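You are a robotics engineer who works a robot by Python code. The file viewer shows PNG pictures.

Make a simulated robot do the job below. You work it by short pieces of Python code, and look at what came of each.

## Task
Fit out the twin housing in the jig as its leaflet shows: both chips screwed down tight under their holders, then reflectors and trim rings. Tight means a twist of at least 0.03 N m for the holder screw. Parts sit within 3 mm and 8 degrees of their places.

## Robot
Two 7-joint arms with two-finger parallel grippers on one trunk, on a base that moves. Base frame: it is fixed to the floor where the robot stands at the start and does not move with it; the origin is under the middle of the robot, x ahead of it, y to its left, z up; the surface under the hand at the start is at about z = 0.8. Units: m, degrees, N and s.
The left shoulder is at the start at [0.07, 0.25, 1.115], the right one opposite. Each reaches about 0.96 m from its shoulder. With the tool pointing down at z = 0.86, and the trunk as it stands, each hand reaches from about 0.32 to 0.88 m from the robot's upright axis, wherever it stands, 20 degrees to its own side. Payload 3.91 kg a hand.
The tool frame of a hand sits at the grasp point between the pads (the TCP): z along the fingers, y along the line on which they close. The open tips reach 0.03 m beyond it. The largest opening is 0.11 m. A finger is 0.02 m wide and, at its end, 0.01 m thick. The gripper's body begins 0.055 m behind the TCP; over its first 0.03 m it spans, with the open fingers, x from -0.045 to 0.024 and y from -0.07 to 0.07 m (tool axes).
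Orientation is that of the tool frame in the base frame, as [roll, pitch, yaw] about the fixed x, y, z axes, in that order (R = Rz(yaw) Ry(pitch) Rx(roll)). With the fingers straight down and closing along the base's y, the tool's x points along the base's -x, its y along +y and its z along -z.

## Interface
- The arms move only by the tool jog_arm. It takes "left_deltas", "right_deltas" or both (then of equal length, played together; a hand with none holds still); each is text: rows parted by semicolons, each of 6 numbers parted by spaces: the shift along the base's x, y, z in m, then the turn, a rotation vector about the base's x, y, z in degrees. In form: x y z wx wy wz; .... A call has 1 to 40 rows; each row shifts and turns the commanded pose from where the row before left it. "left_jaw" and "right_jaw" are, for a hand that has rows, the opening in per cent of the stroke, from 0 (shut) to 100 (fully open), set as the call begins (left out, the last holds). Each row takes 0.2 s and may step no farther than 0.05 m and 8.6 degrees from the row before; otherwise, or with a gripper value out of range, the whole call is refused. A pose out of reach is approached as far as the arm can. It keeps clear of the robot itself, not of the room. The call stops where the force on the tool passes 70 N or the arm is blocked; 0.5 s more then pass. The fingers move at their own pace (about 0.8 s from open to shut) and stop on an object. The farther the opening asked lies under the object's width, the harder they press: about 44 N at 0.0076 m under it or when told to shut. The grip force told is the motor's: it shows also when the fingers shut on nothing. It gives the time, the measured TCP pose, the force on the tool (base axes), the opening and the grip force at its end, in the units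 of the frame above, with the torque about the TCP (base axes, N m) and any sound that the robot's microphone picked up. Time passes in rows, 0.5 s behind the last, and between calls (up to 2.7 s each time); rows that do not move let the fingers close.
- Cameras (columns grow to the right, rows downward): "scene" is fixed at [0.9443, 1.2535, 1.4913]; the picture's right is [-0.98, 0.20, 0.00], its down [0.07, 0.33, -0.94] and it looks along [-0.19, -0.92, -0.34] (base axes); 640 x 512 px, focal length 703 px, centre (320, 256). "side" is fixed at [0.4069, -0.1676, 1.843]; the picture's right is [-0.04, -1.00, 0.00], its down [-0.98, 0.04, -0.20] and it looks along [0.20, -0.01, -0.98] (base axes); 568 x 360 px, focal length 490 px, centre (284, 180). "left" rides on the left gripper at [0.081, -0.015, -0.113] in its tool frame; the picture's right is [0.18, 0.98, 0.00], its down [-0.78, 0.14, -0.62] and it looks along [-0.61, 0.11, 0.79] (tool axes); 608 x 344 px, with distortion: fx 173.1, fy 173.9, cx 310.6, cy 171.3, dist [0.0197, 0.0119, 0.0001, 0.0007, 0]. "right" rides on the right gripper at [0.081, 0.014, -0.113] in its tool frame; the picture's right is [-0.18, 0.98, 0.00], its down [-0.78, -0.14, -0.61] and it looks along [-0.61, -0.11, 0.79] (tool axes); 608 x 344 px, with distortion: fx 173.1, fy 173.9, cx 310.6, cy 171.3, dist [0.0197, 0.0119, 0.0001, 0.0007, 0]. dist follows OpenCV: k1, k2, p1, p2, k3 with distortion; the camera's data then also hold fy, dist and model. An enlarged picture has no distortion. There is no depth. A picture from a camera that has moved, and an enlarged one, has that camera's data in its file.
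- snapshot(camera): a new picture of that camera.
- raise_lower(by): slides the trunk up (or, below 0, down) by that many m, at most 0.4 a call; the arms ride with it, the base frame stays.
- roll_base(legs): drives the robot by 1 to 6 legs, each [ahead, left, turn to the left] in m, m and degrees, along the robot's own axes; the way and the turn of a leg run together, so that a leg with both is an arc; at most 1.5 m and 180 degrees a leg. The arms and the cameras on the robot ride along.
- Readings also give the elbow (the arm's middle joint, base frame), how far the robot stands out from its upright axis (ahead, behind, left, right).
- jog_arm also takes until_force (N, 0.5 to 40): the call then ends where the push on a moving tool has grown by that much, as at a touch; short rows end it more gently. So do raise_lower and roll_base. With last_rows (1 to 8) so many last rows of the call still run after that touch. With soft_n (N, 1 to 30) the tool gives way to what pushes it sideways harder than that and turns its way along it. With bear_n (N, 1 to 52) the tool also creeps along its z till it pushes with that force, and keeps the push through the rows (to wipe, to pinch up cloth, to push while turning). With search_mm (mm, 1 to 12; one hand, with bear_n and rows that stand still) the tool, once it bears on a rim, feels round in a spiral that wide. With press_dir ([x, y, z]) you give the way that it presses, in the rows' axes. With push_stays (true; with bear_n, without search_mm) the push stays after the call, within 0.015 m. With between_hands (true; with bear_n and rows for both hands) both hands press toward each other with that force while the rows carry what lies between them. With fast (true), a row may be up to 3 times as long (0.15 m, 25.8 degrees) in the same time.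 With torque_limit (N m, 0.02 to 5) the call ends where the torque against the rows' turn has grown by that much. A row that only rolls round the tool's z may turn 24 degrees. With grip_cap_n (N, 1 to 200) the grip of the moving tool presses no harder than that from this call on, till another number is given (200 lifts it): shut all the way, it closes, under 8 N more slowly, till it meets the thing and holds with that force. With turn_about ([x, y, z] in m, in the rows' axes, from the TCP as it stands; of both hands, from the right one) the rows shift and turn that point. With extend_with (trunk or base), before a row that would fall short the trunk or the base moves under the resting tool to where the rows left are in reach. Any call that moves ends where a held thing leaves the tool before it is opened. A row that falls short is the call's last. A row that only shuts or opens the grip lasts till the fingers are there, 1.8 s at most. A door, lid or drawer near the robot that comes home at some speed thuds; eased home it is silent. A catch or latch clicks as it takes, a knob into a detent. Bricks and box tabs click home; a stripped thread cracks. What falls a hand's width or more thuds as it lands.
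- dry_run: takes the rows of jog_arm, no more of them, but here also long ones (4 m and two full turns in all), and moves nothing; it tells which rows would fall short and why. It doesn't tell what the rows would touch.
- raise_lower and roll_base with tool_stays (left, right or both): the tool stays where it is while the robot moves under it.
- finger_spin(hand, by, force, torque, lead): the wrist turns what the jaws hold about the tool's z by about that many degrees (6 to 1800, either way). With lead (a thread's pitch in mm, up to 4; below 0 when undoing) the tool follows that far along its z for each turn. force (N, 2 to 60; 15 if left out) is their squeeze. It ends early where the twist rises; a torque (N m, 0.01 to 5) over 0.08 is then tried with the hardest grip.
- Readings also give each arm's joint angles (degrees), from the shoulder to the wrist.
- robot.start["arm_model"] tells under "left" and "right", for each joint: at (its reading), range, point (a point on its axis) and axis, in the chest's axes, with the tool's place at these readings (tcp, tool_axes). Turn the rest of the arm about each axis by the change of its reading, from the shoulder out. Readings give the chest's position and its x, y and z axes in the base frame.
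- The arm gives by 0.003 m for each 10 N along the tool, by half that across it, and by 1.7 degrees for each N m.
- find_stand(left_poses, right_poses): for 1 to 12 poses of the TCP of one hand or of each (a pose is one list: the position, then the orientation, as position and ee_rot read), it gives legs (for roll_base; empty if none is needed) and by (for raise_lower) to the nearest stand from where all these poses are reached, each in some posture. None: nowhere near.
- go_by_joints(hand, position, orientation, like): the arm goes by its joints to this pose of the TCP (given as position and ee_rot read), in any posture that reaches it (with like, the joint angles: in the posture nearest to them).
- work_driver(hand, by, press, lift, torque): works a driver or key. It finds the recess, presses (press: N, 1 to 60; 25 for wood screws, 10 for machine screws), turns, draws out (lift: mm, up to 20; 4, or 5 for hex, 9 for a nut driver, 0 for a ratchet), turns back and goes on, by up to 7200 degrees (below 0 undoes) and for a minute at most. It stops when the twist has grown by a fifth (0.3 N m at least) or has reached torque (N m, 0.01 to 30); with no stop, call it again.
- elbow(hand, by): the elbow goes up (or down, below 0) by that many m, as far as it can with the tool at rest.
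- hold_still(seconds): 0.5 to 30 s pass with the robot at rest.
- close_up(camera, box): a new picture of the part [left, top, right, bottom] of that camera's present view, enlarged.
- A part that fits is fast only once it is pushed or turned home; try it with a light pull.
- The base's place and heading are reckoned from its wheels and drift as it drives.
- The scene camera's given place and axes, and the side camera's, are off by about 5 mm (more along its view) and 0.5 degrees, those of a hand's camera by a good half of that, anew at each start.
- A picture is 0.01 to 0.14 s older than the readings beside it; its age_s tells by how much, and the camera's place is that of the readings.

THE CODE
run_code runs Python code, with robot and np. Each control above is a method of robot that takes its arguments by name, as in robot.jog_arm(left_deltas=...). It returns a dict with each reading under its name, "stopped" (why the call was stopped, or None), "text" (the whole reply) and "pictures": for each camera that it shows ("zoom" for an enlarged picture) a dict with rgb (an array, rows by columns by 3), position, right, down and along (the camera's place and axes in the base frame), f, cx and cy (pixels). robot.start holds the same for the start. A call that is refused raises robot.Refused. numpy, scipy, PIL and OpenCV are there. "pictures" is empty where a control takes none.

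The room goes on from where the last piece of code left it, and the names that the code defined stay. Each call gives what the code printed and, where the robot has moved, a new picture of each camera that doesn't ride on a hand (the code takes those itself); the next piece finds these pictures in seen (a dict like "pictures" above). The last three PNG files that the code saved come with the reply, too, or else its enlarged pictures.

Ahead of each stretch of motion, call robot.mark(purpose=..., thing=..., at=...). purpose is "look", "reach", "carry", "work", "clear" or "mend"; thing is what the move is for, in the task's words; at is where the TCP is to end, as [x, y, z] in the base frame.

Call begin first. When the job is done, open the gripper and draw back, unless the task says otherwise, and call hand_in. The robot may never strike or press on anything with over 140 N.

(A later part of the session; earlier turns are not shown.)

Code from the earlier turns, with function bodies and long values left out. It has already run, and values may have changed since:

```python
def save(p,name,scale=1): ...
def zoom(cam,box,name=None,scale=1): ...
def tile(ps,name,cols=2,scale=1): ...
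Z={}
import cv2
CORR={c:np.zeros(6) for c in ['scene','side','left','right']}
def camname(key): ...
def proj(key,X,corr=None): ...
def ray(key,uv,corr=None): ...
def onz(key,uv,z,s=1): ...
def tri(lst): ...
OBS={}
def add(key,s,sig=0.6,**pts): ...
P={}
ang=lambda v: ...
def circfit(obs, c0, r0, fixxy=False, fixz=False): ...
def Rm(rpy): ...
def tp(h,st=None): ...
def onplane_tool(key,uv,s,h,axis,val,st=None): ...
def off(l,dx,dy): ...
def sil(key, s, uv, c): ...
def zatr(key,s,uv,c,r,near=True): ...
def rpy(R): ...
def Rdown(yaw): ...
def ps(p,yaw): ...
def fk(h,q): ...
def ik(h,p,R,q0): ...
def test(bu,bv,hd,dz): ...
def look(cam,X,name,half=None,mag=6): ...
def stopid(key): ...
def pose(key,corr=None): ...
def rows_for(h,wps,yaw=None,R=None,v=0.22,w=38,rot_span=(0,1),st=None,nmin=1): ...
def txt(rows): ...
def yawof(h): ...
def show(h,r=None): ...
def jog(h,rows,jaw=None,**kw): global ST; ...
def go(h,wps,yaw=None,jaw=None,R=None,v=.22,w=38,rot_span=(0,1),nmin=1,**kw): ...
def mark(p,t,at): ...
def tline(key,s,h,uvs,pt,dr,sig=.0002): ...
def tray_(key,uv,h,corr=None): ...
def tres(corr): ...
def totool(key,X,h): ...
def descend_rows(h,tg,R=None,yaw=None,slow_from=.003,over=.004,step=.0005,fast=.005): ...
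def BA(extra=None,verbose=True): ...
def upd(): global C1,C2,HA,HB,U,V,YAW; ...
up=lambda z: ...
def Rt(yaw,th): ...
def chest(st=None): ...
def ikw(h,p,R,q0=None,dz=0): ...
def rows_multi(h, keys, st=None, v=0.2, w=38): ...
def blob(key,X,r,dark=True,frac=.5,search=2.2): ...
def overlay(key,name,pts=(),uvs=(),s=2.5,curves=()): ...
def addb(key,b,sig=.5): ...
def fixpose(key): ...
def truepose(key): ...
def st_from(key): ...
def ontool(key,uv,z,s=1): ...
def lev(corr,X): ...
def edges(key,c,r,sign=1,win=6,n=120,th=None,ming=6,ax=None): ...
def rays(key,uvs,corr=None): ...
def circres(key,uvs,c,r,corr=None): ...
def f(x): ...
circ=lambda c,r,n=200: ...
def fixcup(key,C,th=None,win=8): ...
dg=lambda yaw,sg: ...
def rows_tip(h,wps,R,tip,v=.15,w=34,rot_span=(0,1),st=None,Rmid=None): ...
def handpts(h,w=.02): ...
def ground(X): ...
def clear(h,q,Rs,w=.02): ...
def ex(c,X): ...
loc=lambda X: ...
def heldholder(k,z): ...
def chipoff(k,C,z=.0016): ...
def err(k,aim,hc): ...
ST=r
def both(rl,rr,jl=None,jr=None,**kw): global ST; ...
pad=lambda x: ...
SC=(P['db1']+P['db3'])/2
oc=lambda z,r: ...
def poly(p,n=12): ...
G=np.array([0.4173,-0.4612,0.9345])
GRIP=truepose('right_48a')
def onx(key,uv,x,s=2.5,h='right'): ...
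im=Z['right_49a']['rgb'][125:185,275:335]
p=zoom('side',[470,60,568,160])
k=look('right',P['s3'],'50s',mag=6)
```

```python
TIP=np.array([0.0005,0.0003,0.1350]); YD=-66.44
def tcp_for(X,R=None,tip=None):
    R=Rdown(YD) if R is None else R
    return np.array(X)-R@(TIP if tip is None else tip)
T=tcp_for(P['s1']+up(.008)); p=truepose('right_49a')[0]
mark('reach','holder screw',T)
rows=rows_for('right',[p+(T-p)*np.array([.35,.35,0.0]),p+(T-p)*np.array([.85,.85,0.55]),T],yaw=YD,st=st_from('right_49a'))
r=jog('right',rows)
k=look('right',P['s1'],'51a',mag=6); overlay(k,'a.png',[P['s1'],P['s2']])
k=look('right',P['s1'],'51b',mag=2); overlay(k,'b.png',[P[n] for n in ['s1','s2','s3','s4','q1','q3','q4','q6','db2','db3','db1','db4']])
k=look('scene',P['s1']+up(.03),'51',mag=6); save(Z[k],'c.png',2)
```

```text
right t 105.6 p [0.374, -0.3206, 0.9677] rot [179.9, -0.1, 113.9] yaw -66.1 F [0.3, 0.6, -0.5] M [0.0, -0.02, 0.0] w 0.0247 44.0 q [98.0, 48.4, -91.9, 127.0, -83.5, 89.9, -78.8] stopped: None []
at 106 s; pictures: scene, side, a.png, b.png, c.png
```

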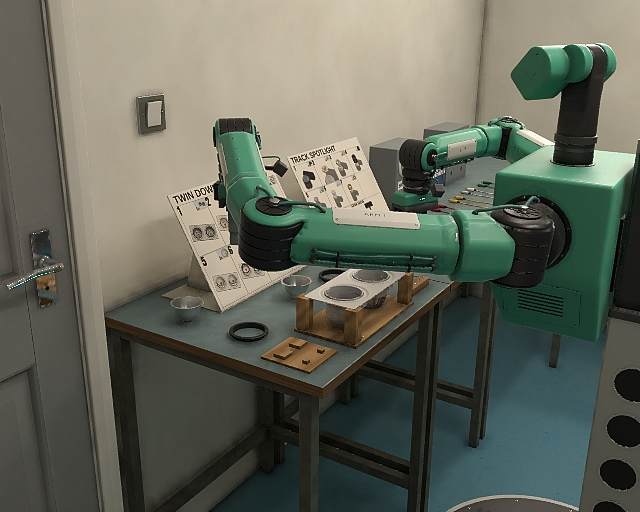

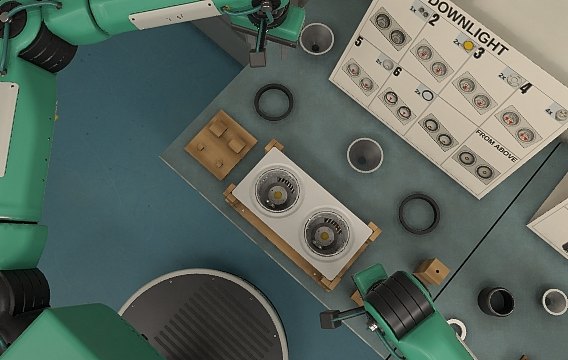

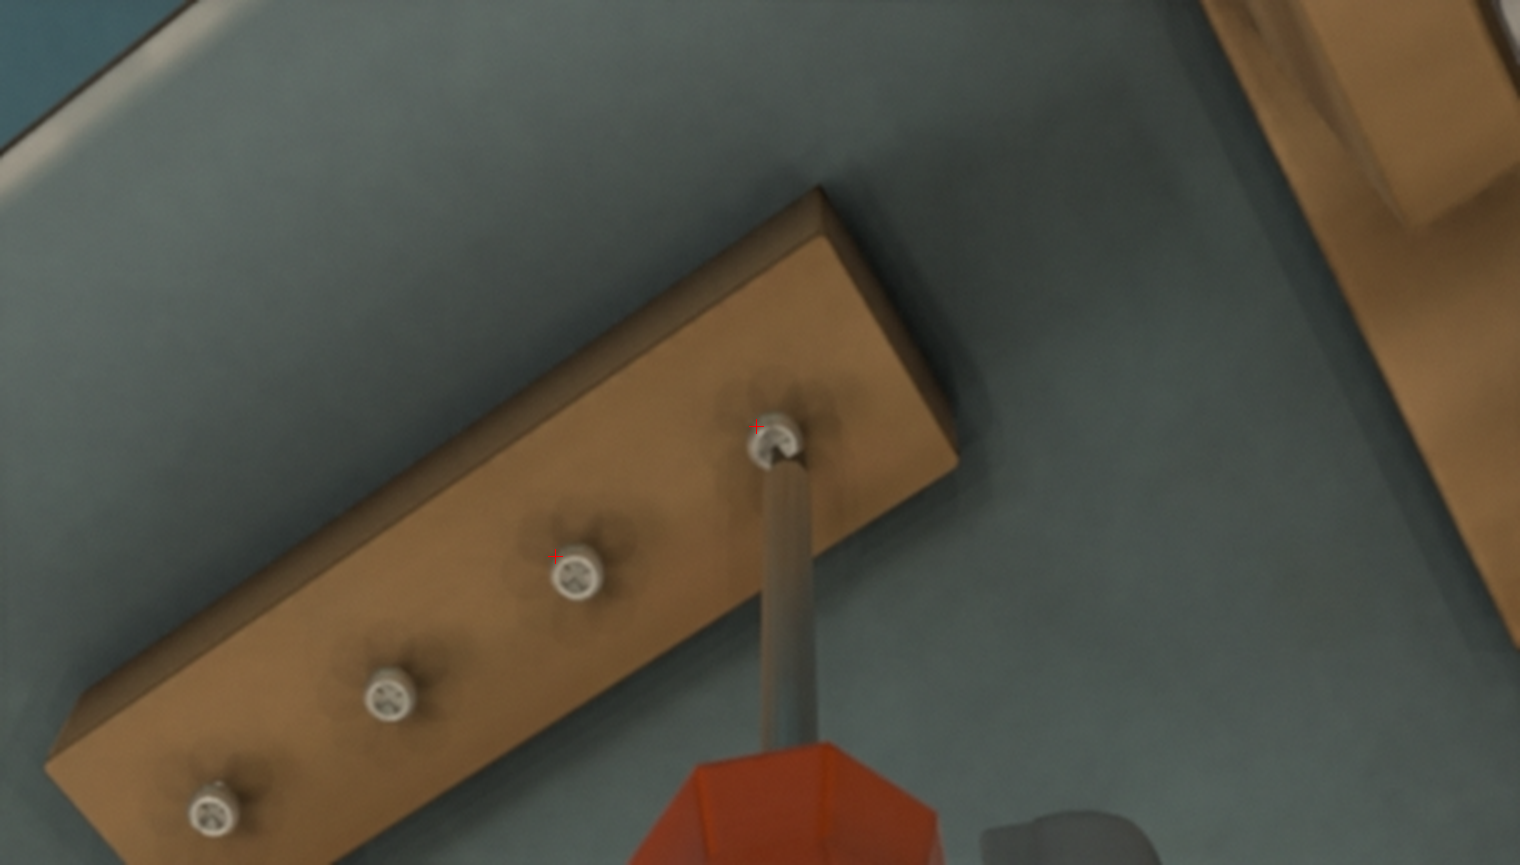

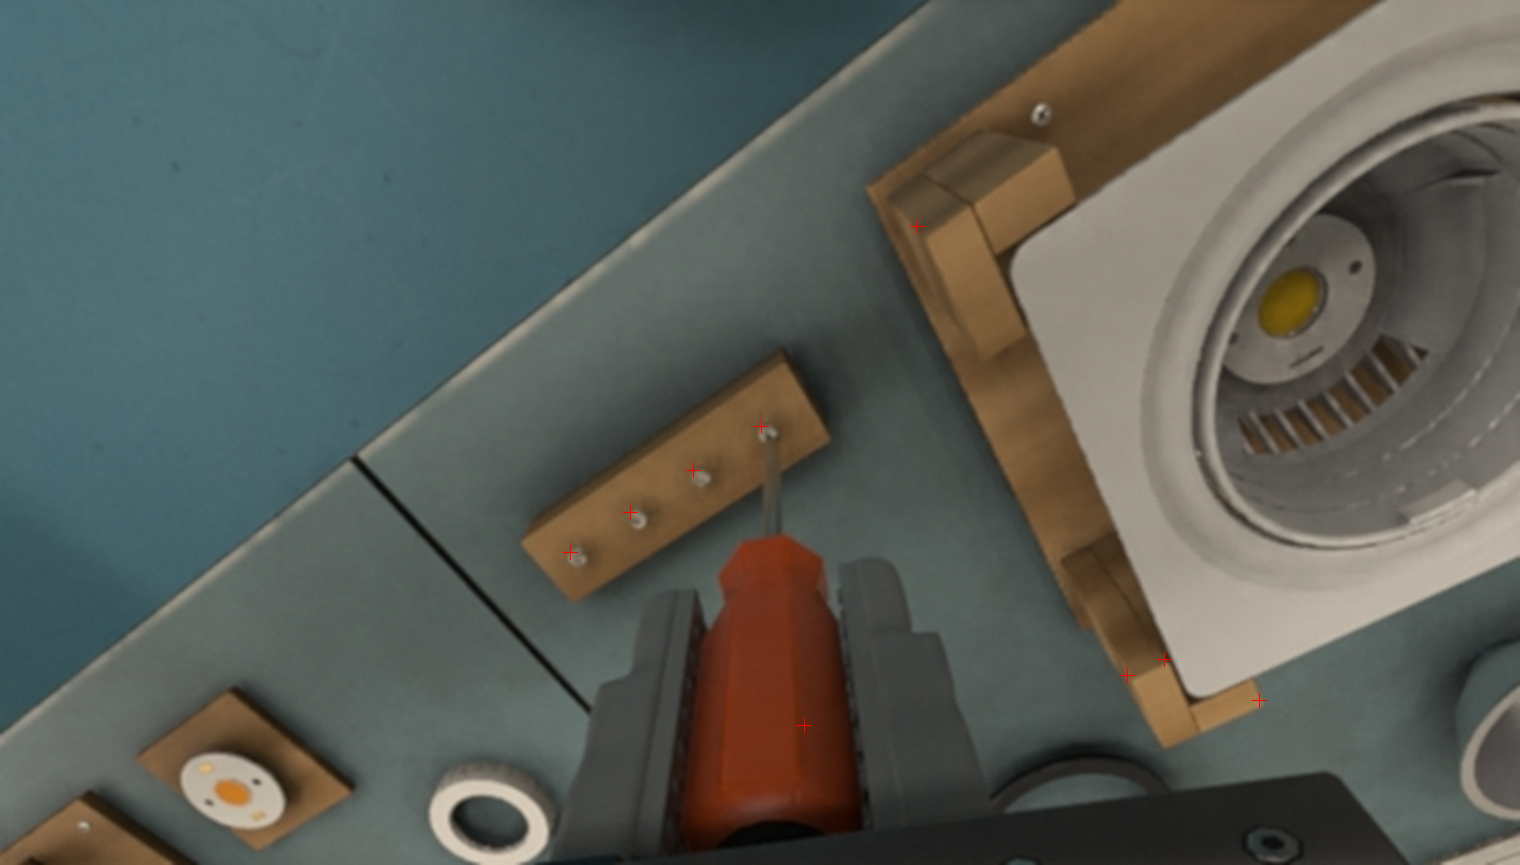

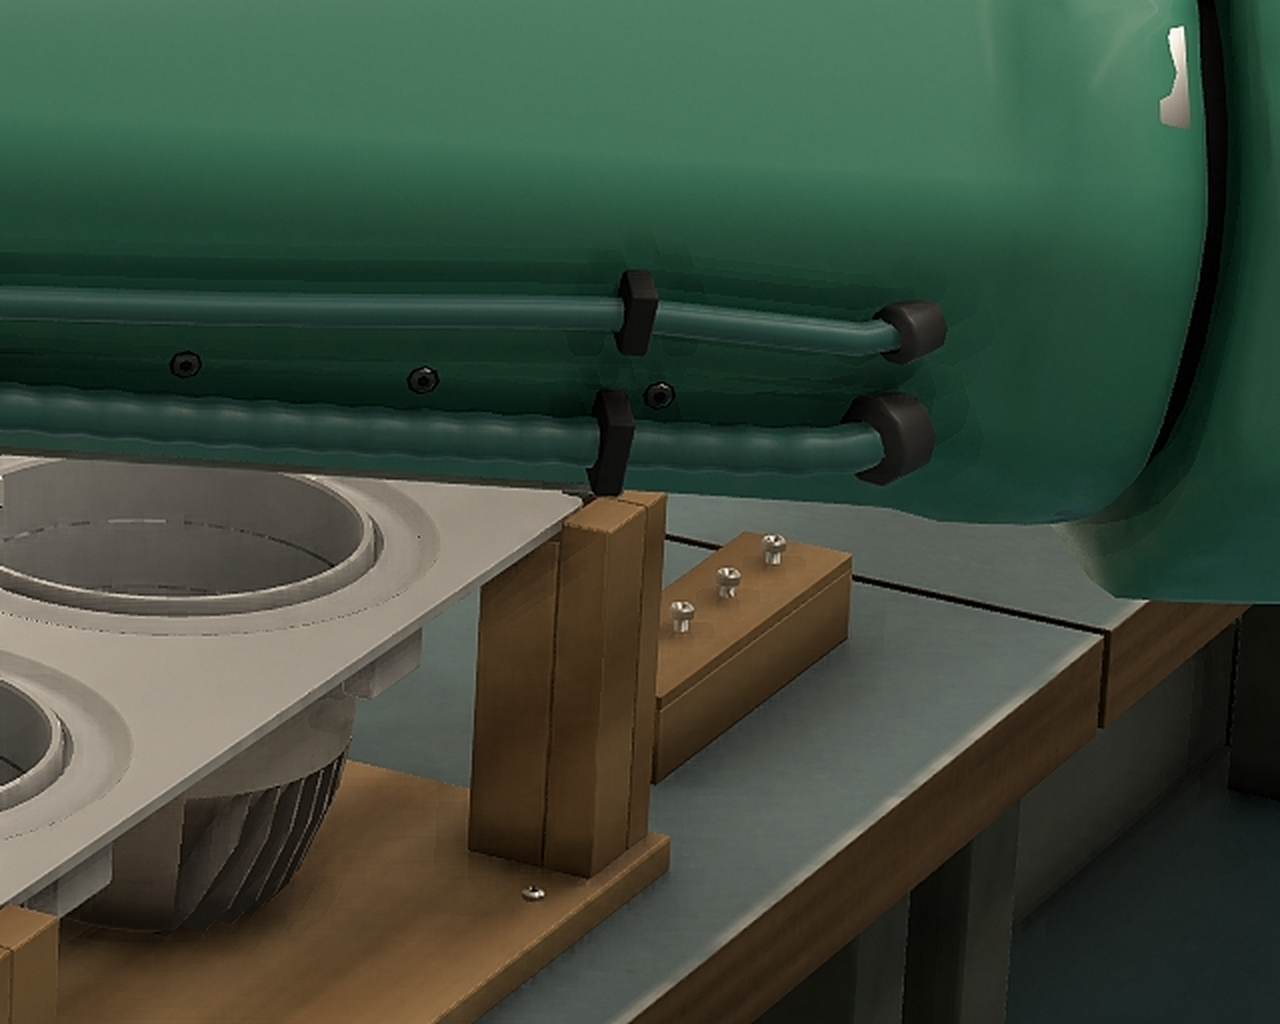

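```python
add('right_51a',2.5,s2=(577,578),s3=(391,700),s4=(214,817),bA=(823,235),bB=(958,464),bD=(45,767))
add('right_51a',2.5,1.0,s1=(774,444))
add('side_50s',2.2,s1=(506,283),s2=(626,389),s3=(748,497),s4=(871,605),bA=(380,287),bB=(485,157),bC=(987,601),bD=(881,730))
add('right_50s',2.5,s4=(568,168),bD=(378,128),bC=(570,419))
add('scene_51',2,s2=(682,605),s3=(728,572),s4=(773,540),bD=(851,553),bC=(746,531))
add('right_51b',2.5,.8,q6=(925,236),q3=(1130,684),q1=(1263,704),bC=(573,602))
P0={k:v.copy() for k,v in P.items()}
s=BA(ex); upd()
print({k:(P[k]*1000).round(1).tolist() for k in ['s1','s2','s3','s4','bA','bB','bC','bD','dh','dtop']})
print(truepose('right_51a')[0],rpy(truepose('right_51a')[1]),totool('right_51a',P['s1'],'right')*1000)
print(tres(CORR).round(1))
```

```text
scene [ 4.33  1.89 11.3 ] [ 0.285  0.439 -0.468]
side [2.23 0.71 3.56] [-0.04  -0.03   0.044]
left [-2.19  1.54 -1.27] [-0.023 -0.106 -0.299]
right [-1.47  3.55 -3.77] [ 0.748  0.099 -0.077]
E [3.96 2.47 0.27] [-0.037  0.005  0.409]
right [-0.76 -0.18 -0.88] [ 0.062 -0.022  0.001]
right [ 0.28 -0.14 -0.47] [ 0.031 -0.002  0.069]
right [-1.33 -0.62 -0.68] [ 0.05  -0.062 -0.03 ]
left_5b rms 0.63 [('tR', array([ 0.2, -1.6]))]
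left_21a rms 0.37 [('hA2', array([1.4, 0.1]))]
C1 [ 0.5859 -0.1604  0.8265] C2 [ 0.4973 -0.2541  0.8265] yaw 46.57961817036682
{'s1': [372.2, -320.5, 823.9], 's2': [355.8, -338.0, 824.0], 's3': [339.4, -355.4, 824.0], 's4': [322.8, -372.9, 823.9], 'bA': [372.2, -301.8, 818.6], 'bB': [391.0, -319.5, 818.5], 'bC': [322.6, -391.6, 818.7], 'bD': [304.0, -374.0, 819.0], 'dh': [417.2, -461.3, 886.2], 'dtop': [417.7, -461.4, 975.8]}
[ 0.3732 -0.3202  0.9668] [-179.9932   -0.1296  113.9423] [ -0.2548  -1.0423 142.8566]
[-2.3 -0.8  0.5  2.7  5.7 -0.8 -0.9  0.   0.9 -1.  -1.1  2.   0.3  1.9  2.3 -0.6  1.4 -2.6 -3.   1.7 -0.3 -0.1  0.2  3.9  0.2 -0.6 -0.1 -0.9 -1. ]
at 106 s; pictures: none, as the robot has not moved
```

```python
T=tcp_for(P['s1']+up(.002))
mark('reach','holder screw',tcp_for(P['s1']))
rows=rows_for('right',[T],yaw=YD,st=st_from('right_51a'),nmin=2)
print(rows*1000)
r=jog('right',rows)
k=look('right',P['s1'],'52a',mag=6); overlay(k,'a.png',[P['s1'],P['s2']])
```

```text
[[  -0.5355   -0.4729   -2.9284  -57.9291  -29.2114 -191.129 ]
 [  -0.5355   -0.4729   -2.9284  -57.9291  -29.2114 -191.129 ]]
right t 106.3 p [0.3733, -0.3209, 0.9623] rot [-179.9, 0.3, 113.4] yaw -66.6 F [-0.3, 0.0, -0.4] M [-0.02, 0.02, 0.03] w 0.0247 43.7 q [97.7, 48.3, -92.3, 127.1, -84.4, 89.8, -78.2] stopped: None []
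at 106 s; pictures: scene, side, a.png
```

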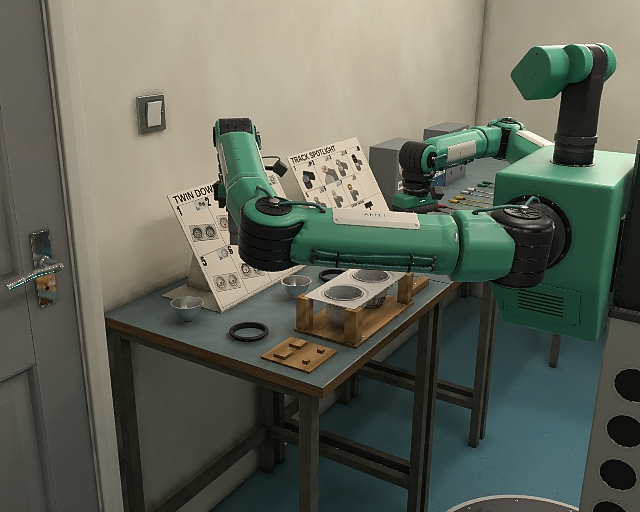

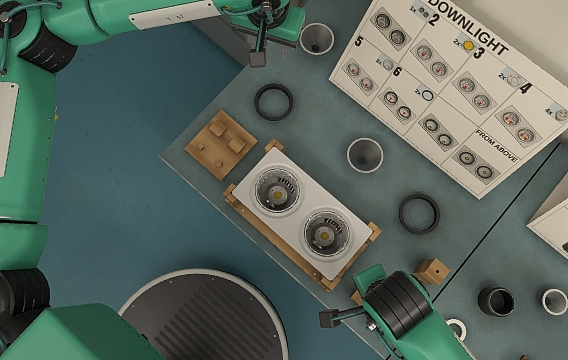

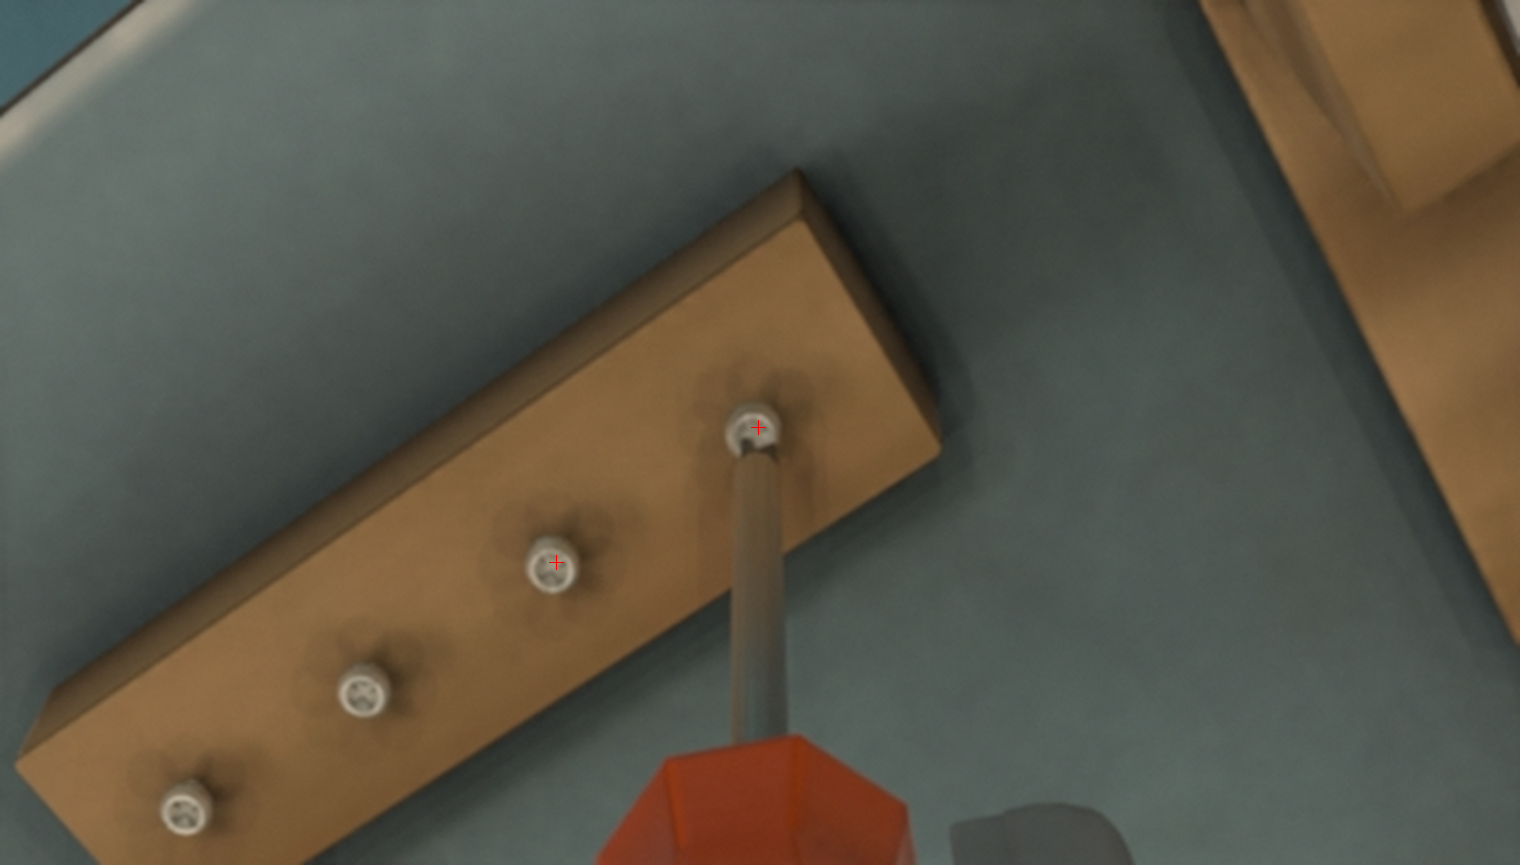

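```python
def track(key,ref,names,hw=11,sr=14,thr=.8,sig=.4,verbose=True):
    g0=Z[ref]['rgb'].astype(np.float32); g1=Z[key]['rgb'].astype(np.float32); H_,W_=g1.shape[:2]; out={}
    for n in names:
        if (ref,n) not in OBS: continue
        X=P[n]; e=.003
        S=np.array([X,X+[e,0,0],X+[0,e,0]]); a=proj(ref,S); a+=OBS[(ref,n)][0]-a[0]; b=proj(key,S)
        c=np.round(b[0]).astype(int)
        if c[0]-hw-sr<0 or c[1]-hw-sr<0 or c[0]+hw+sr+1>W_ or c[1]+hw+sr+1>H_: continue
        M=cv2.getAffineTransform((b-b[0]+hw).astype(np.float32),(a-.5).astype(np.float32))
        T_=cv2.warpAffine(g0,M,(2*hw+1,2*hw+1),flags=cv2.INTER_CUBIC|cv2.WARP_INVERSE_MAP,borderMode=cv2.BORDER_REPLICATE)
        m=cv2.matchTemplate(g1[c[1]-hw-sr:c[1]+hw+sr+1,c[0]-hw-sr:c[0]+hw+sr+1],T_,cv2.TM_CCOEFF_NORMED)
        iy,ix=np.unravel_index(np.argmax(m),m.shape)
        if m[iy,ix]<thr or not(0<iy<2*sr and 0<ix<2*sr): continue
        dx=.5*(m[iy,ix-1]-m[iy,ix+1])/(m[iy,ix-1]-2*m[iy,ix]+m[iy,ix+1]); dy=.5*(m[iy-1,ix]-m[iy+1,ix])/(m[iy-1,ix]-2*m[iy,ix]+m[iy+1,ix])
        uv=c+np.array([ix-sr+dx,iy-sr+dy])+.5; OBS[(key,n)]=(uv,sig); out[n]=(round(float(m[iy,ix]),2),(uv-b[0]).round(1).tolist())
    if verbose: print(key,out)
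    return out
def fixblock(tag,X,names):
    k=look('right',X,tag+'a',mag=6); k2=look('right',X,tag+'b',mag=2)
    track(k,'right_51a',names); track(k2,'right_51b',['q6','q3','q1','bC'],hw=8,sr=7,sig=.6)
    fixpose(k); print('in tool',(totool(k,X,'right')*1000).round(2),'tip',TIP*1000, rpy(truepose(k)[1]).round(2)); return k
k=fixblock('52',P['s1'],['s2','s3','s4','bA','bB','bD'])
print([(onx('right_52a',uv,x)*1000).round(2) for uv,x in [((745,438),2.3),((773,442),1.3),((756,480),.5),((759,735),.5)]])
```

```text
right_52a {'s2': (0.93, [-1.6, 3.3]), 's3': (0.96, [-1.0, 3.2]), 'bA': (0.99, [-1.6, 3.0]), 'bB': (0.99, [-1.9, 2.9])}
right_52b {'q6': (0.99, [-1.6, 1.2]), 'q3': (0.99, [-2.0, 1.8]), 'q1': (0.99, [-1.3, 0.1]), 'bC': (0.98, [-0.6, 0.9])}
fix [ 0.39 -0.37 -0.49] [ 0.04 -0.01  0.03] max res 1.9
in tool [  1.28   0.12 138.29] tip [  0.5   0.3 135. ] [-179.79    0.29  113.55]
[array([ 2300.  ,   407.87, -7291.9 ]), array([ 1300.  ,   188.17, -4017.37]), array([  500.  ,    82.45, -1405.96]), array([  500.  ,    82.58, -1099.65])]
at 106 s; pictures: 367_zoom.png, 369_zoom.png
```

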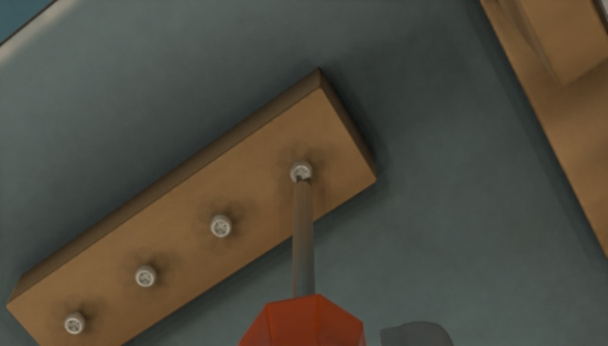

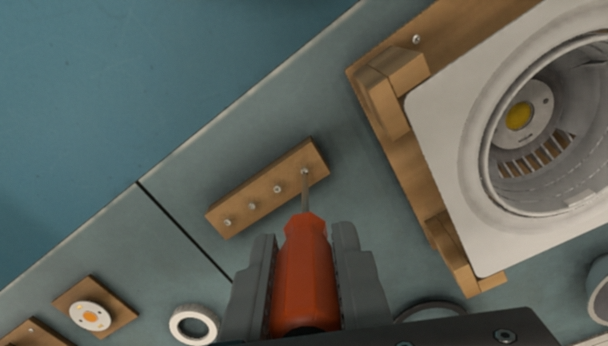

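```python
R=truepose('right_52a')[1]
d=R@np.array([.0004,-.0001,0]); 
rows=np.array([np.r_[d[:2],-.0012,0,0,0]]+[[0,0,-.0008,0,0,0]]*10)
r=jog('right',rows,until_force=2.5)
print(r['text'][:300])
k=fixblock('53',P['s1'],['s2','s3','s4','bA','bB','bD']); overlay(k,'a.png',[P['s2']])
save(Z[k]['rgb'][140:210,265:345],'b.png',12)
```

```text
right t 108.5 p [0.3721, -0.322, 0.9551] rot [-179.8, 0.2, 113.3] yaw -66.7 F [0.5, -0.5, -0.3] M [0.04, -0.05, 0.02] w 0.0247 43.9 q [97.0, 48.5, -92.6, 127.3, -85.2, 89.4, -78.2] stopped: stopped in row 9 (right hand): the force on the tool changed by as much as was asked; the commanded pose now lies on the row's line, as far along as the tool got []
time_s: 108.5
left_position: [0.8175, -0.1557, 1.0508]
left_ee_rot: [-179.7, -0.4, 159.9]
left_force: [0.1, 0.0, -0.3]
left_moment: [0.01, -0.01, 0.0]
left_grip_width: 0.0425
left_grasp_force: 0.0
left_joint angles: [95.3, 40.0, -79.2, 85.1, -86.9, 104.3, -110.7]
left_elbow: [0.7906, 0.2063, 1.1508]
right_53a {'s2': (0.96, [0.9, 0.9]), 's3': (0.97, [1.9, 0.5]), 'bA': (0.99, [1.0, 1.9]), 'bB': (0.99, [-0.2, 1.2])}
right_53b {'q6': (0.98, [-1.1, 1.4]), 'q3': (0.99, [-2.2, 1.4]), 'q1': (0.99, [-1.8, -0.7]), 'bC': (0.99, [0.6, -0.1])}
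fix [ 0.03  0.26 -1.69] [-0.01 -0.02 -0.07] max res 2.4
in tool [  0.81   1.26 131.76] tip [  0.5   0.3 135. ] [-179.82    0.18  113.5 ]
at 109 s; pictures: scene, side, a.png, b.png
```

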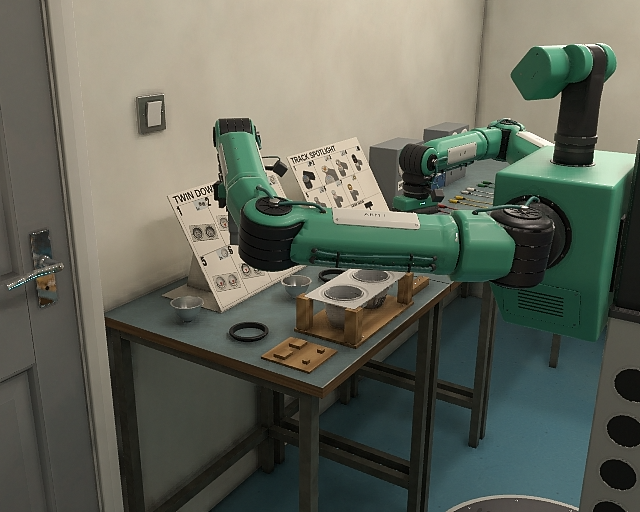

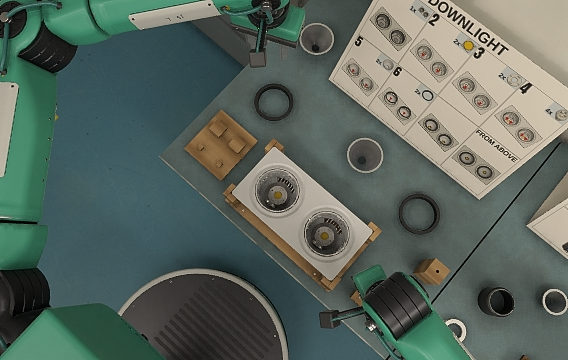

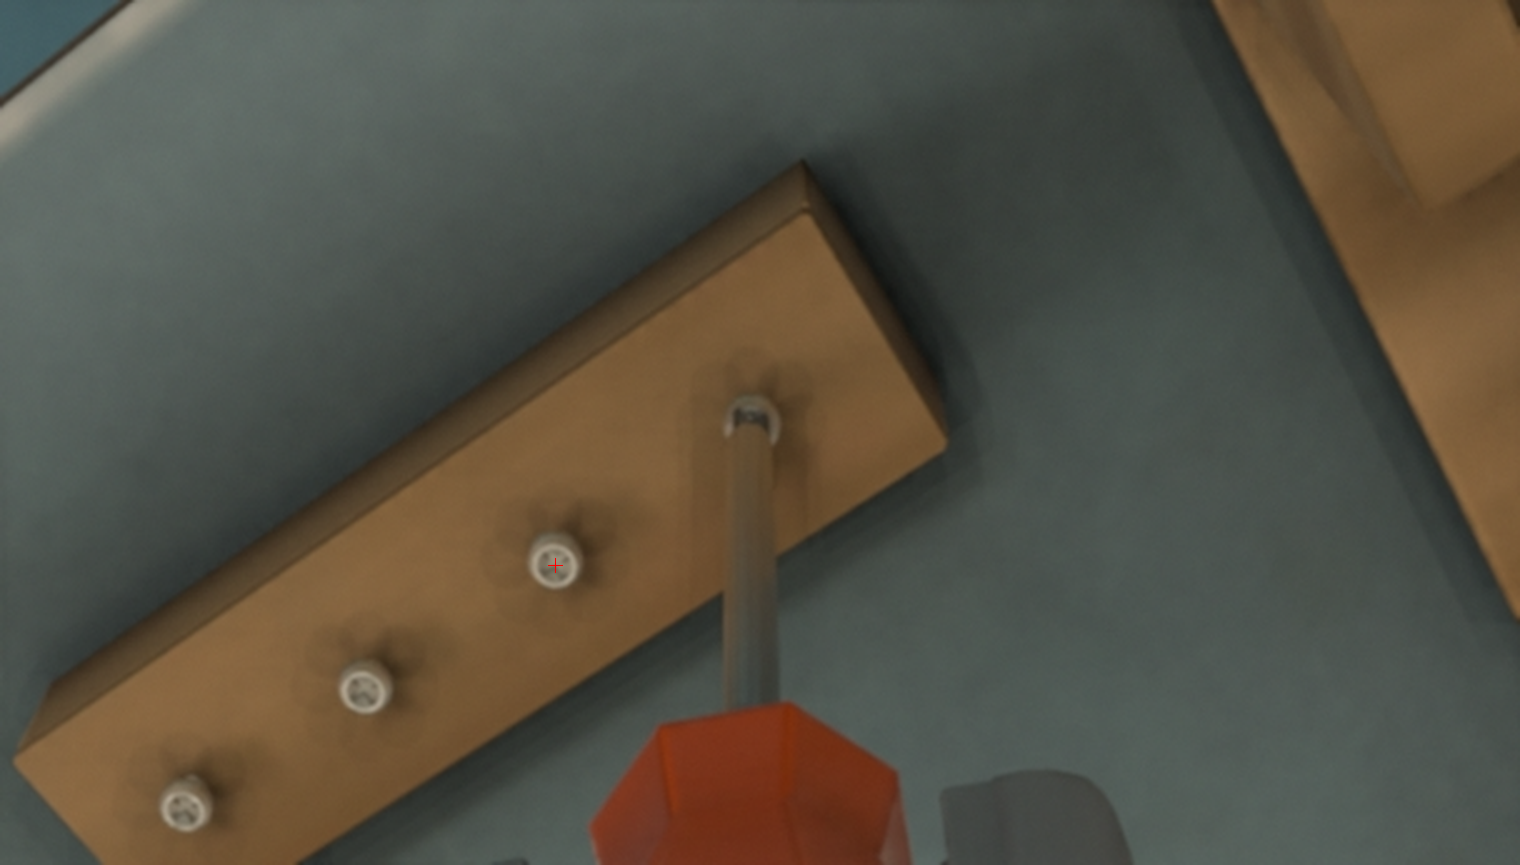

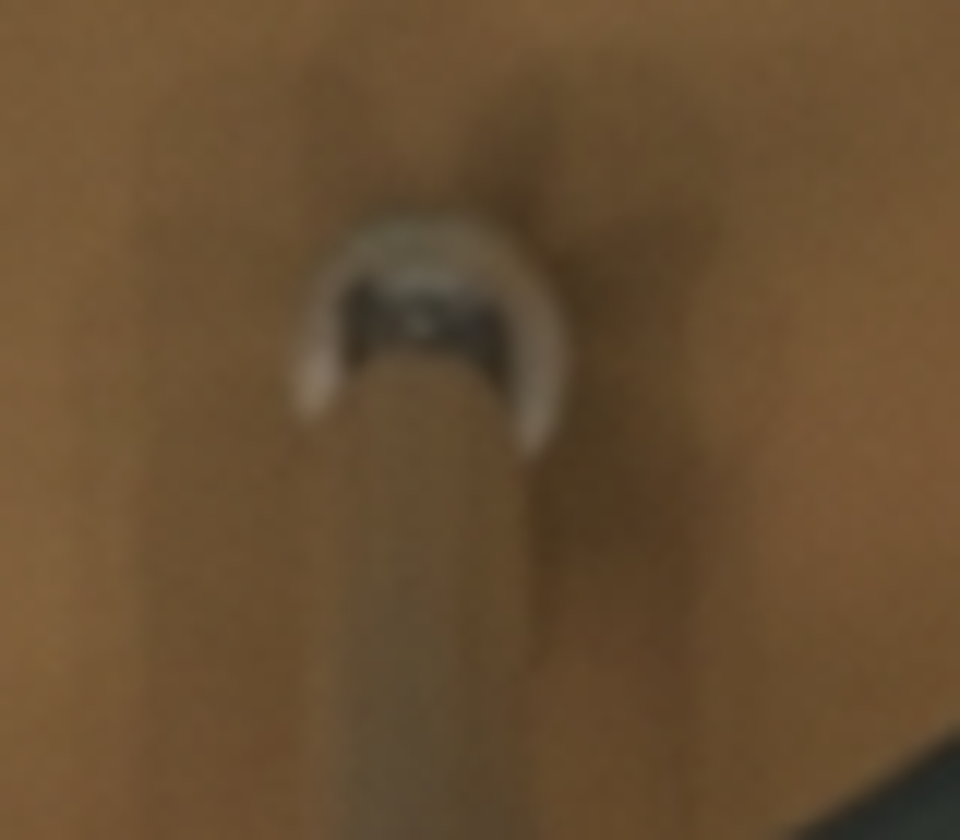

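```python
mark('carry','holder screw',tp('right')[0]+up(.02))
rows=np.array([[0,0,z,0,0,0] for z in (.001,.002,.003,.004,.005,.005)])
r=jog('right',rows)
k=fixblock('54',P['s1'],['s2','s3','s4','bA','bB','bD']); overlay(k,'a.png',[P['s2'],P['s1']])
k=look('scene',P['s1']+up(.03),'54',mag=6); save(Z[k],'c.png',2)
```

```text
right t 110.1 p [0.3716, -0.322, 0.9748] rot [-179.8, 0.2, 113.3] yaw -66.7 F [-0.5, 0.4, -0.7] M [0.03, 0.0, -0.01] w 0.0247 43.4 q [98.6, 48.4, -91.0, 127.1, -82.7, 91.1, -78.1] stopped: None []
right_54a {'s2': (0.94, [0.4, 4.1]), 's3': (0.98, [0.9, 3.9]), 's4': (0.95, [1.3, 3.8]), 'bA': (0.99, [0.6, 4.2]), 'bB': (0.99, [-0.2, 4.3])}
right_54b {'q6': (0.98, [-0.5, 1.6]), 'q3': (0.99, [-1.4, 2.3]), 'q1': (0.99, [-1.0, 0.7]), 'bC': (0.99, [0.2, 1.0])}
fix [ 0.04 -0.45 -0.78] [ 0.06 -0.03 -0.  ] max res 1.9
in tool [  0.26   1.05 151.71] tip [  0.5   0.3 135. ] [-179.81    0.32  113.44]
at 110 s; pictures: scene, side, a.png, c.png
```

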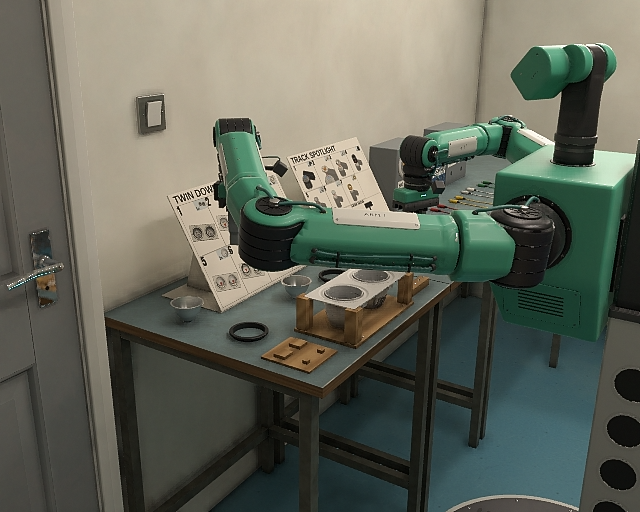

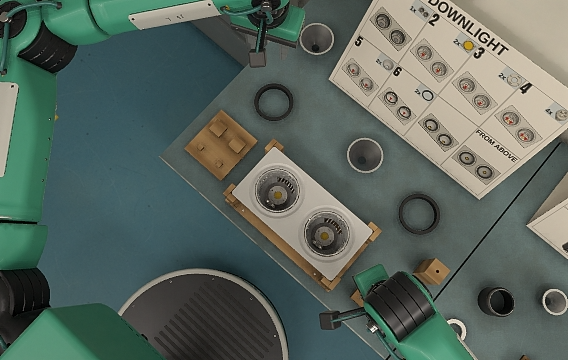

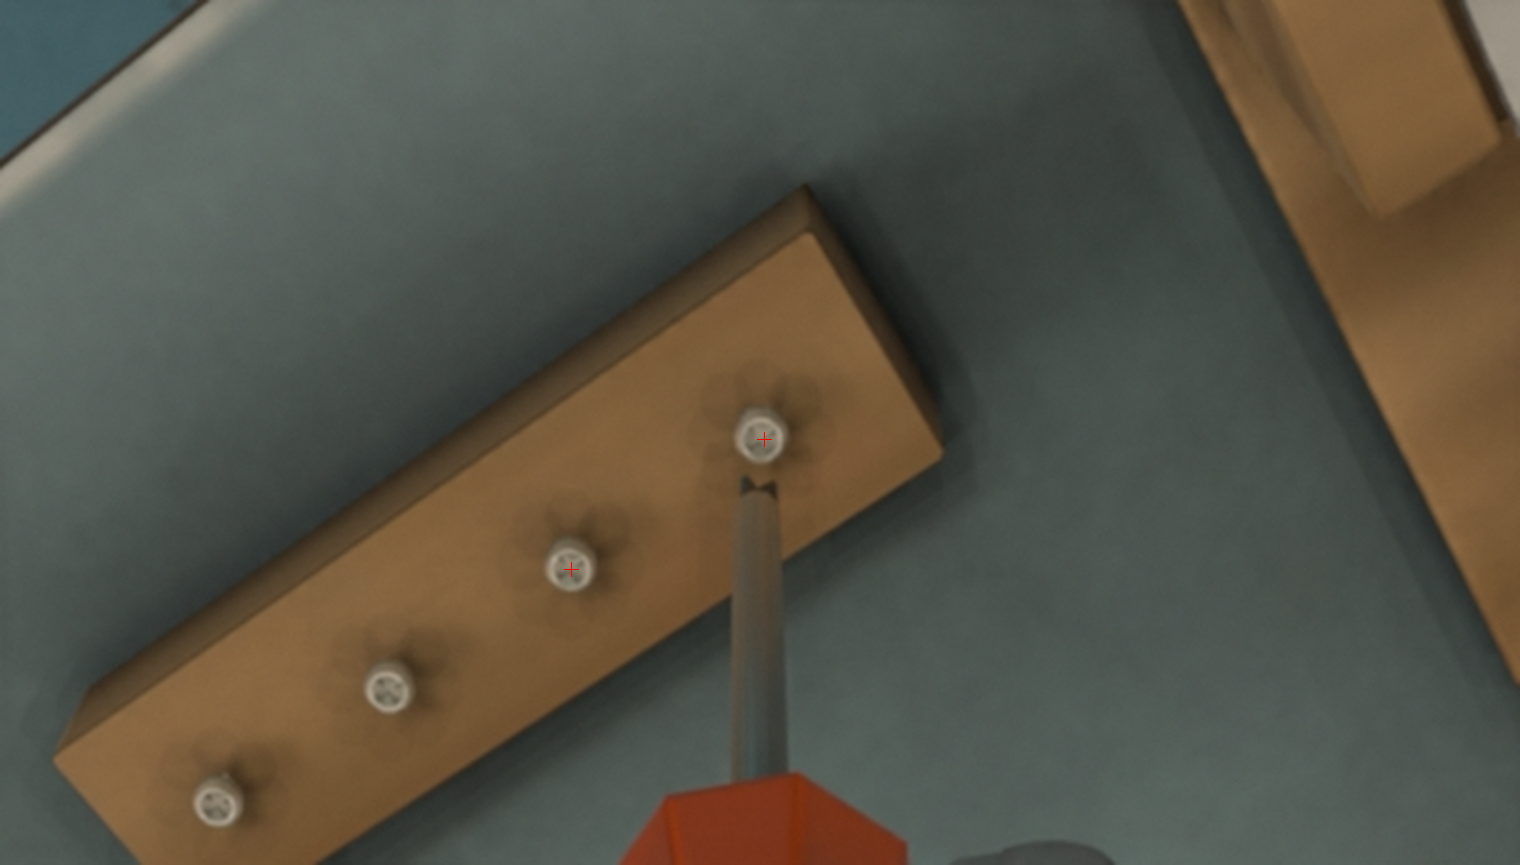

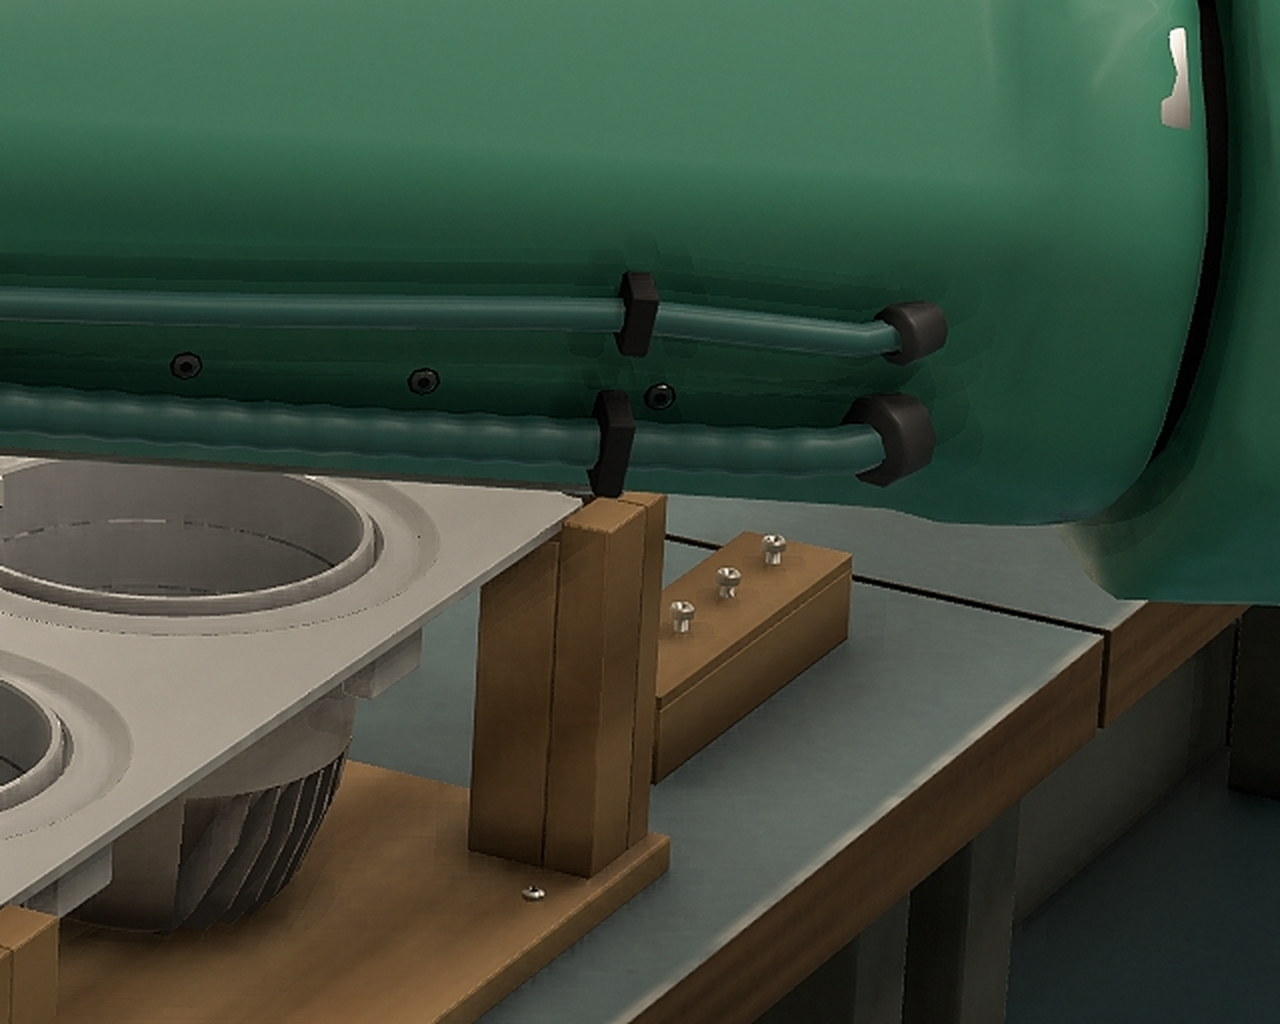

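```python
B0=np.array([0.1695,0.1126,0]); hd=np.radians(-43.4); AH=np.array([np.cos(hd),np.sin(hd),0]); LF=np.array([-np.sin(hd),np.cos(hd),0])
RP=B0+AH*.55+LF*(-.47)+up(1.07); print(RP)
def dry(h,wps,yaw,st=None):
    rows=rows_for(h,wps,yaw=yaw,st=st,v=.24,w=40); r=robot.dry_run(**{h+'_deltas':txt(rows)}); print(h,yaw,len(rows),r['text'][:600]); return r
for X,y in [(P['s1'],-108),(P['s4'],-108),(P['s4'],46),(P['c1h2'],-108),(P['c1h2'],-120),(P['c2h2'],-120),(P['c2h2'],-133),(P['c1h1'],46),(P['c2h1'],46)]:
    try: dry('left',[X+up(.14),X+up(.035)],y)
    except Exception as e: print(e)
```

```text
(h, p, R, q0=None, dz=0)
[ 0.2462 -0.6068  1.07  ]
left -108 19 left hand would fall short: row 10, 11, 12, 13, 14, 19 (row 10: the arm would meet the other arm; short by 0.035 m and 6.0 degrees; the last pose is in reach with the trunk moved by 0.15 m; with extend_with the robot looks for a place from which the rows are in reach)
left -108 22 left hand would fall short: row 10, 11, 12, 13, 14, 15, 16, 17 (row 10: the arm would meet the other arm; short by 0.035 m and 4.0 degrees; the last pose is in reach with the trunk moved by 0.15 m; with extend_with the robot looks for a place from which the rows are in reach)
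left 46 22 left hand would fall short: row 9, 10, 11, 12, 13, 14, 15, 16, 17, 18, 19, 20, 21, 22 (row 9: the arm would meet the other arm; short by 0.042 m and 4.0 degrees; the last pose is in reach with the trunk moved by 0.2 m; with extend_with the robot looks for a place from which the rows are in reach)
left -108 14 every row is in reach
left -120 16 every row is in reach
left -120 16 every row is in reach
left -133 18 left hand would fall short: row 17, 18 (row 17: joint 7 at its end (1 is at the shoulder); short by 0.021 m and 4.0 degrees; another posture of the arm reaches the last pose; with extend_with the robot looks for a place from which the rows are in reach)
left 46 11 every row is in reach
left 46 14 every row is in reach
at 110 s; pictures: scene, side
```

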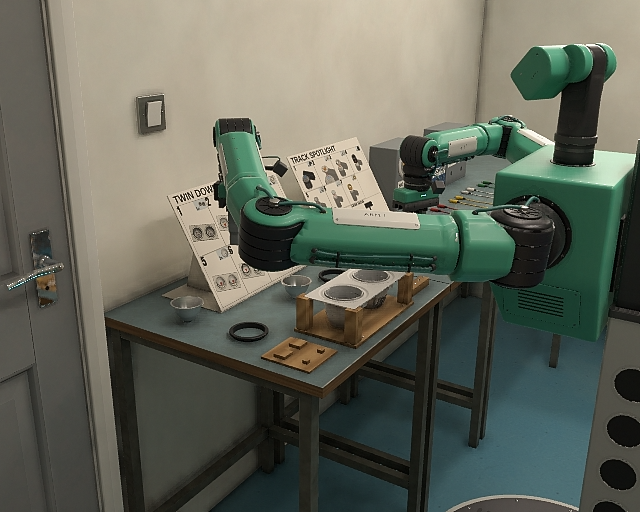

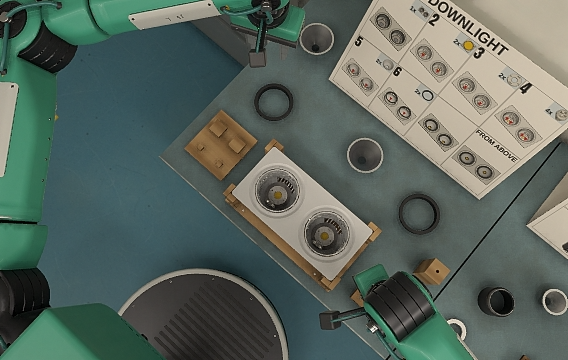

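```python
Z['right_54f']=robot.snapshot(camera='right')['pictures']['right']
a=overlay('right_47f',None,[np.r_[RP[:2],z] for z in (.8,.85,.9,.95)],s=2); b=overlay('right_54f',None,[np.r_[RP[:2],z] for z in (.8,.85,.9,.95)],s=2)
tile([a,b],'a.png',cols=1)
```

```text
at 110 s; pictures: a.png
```

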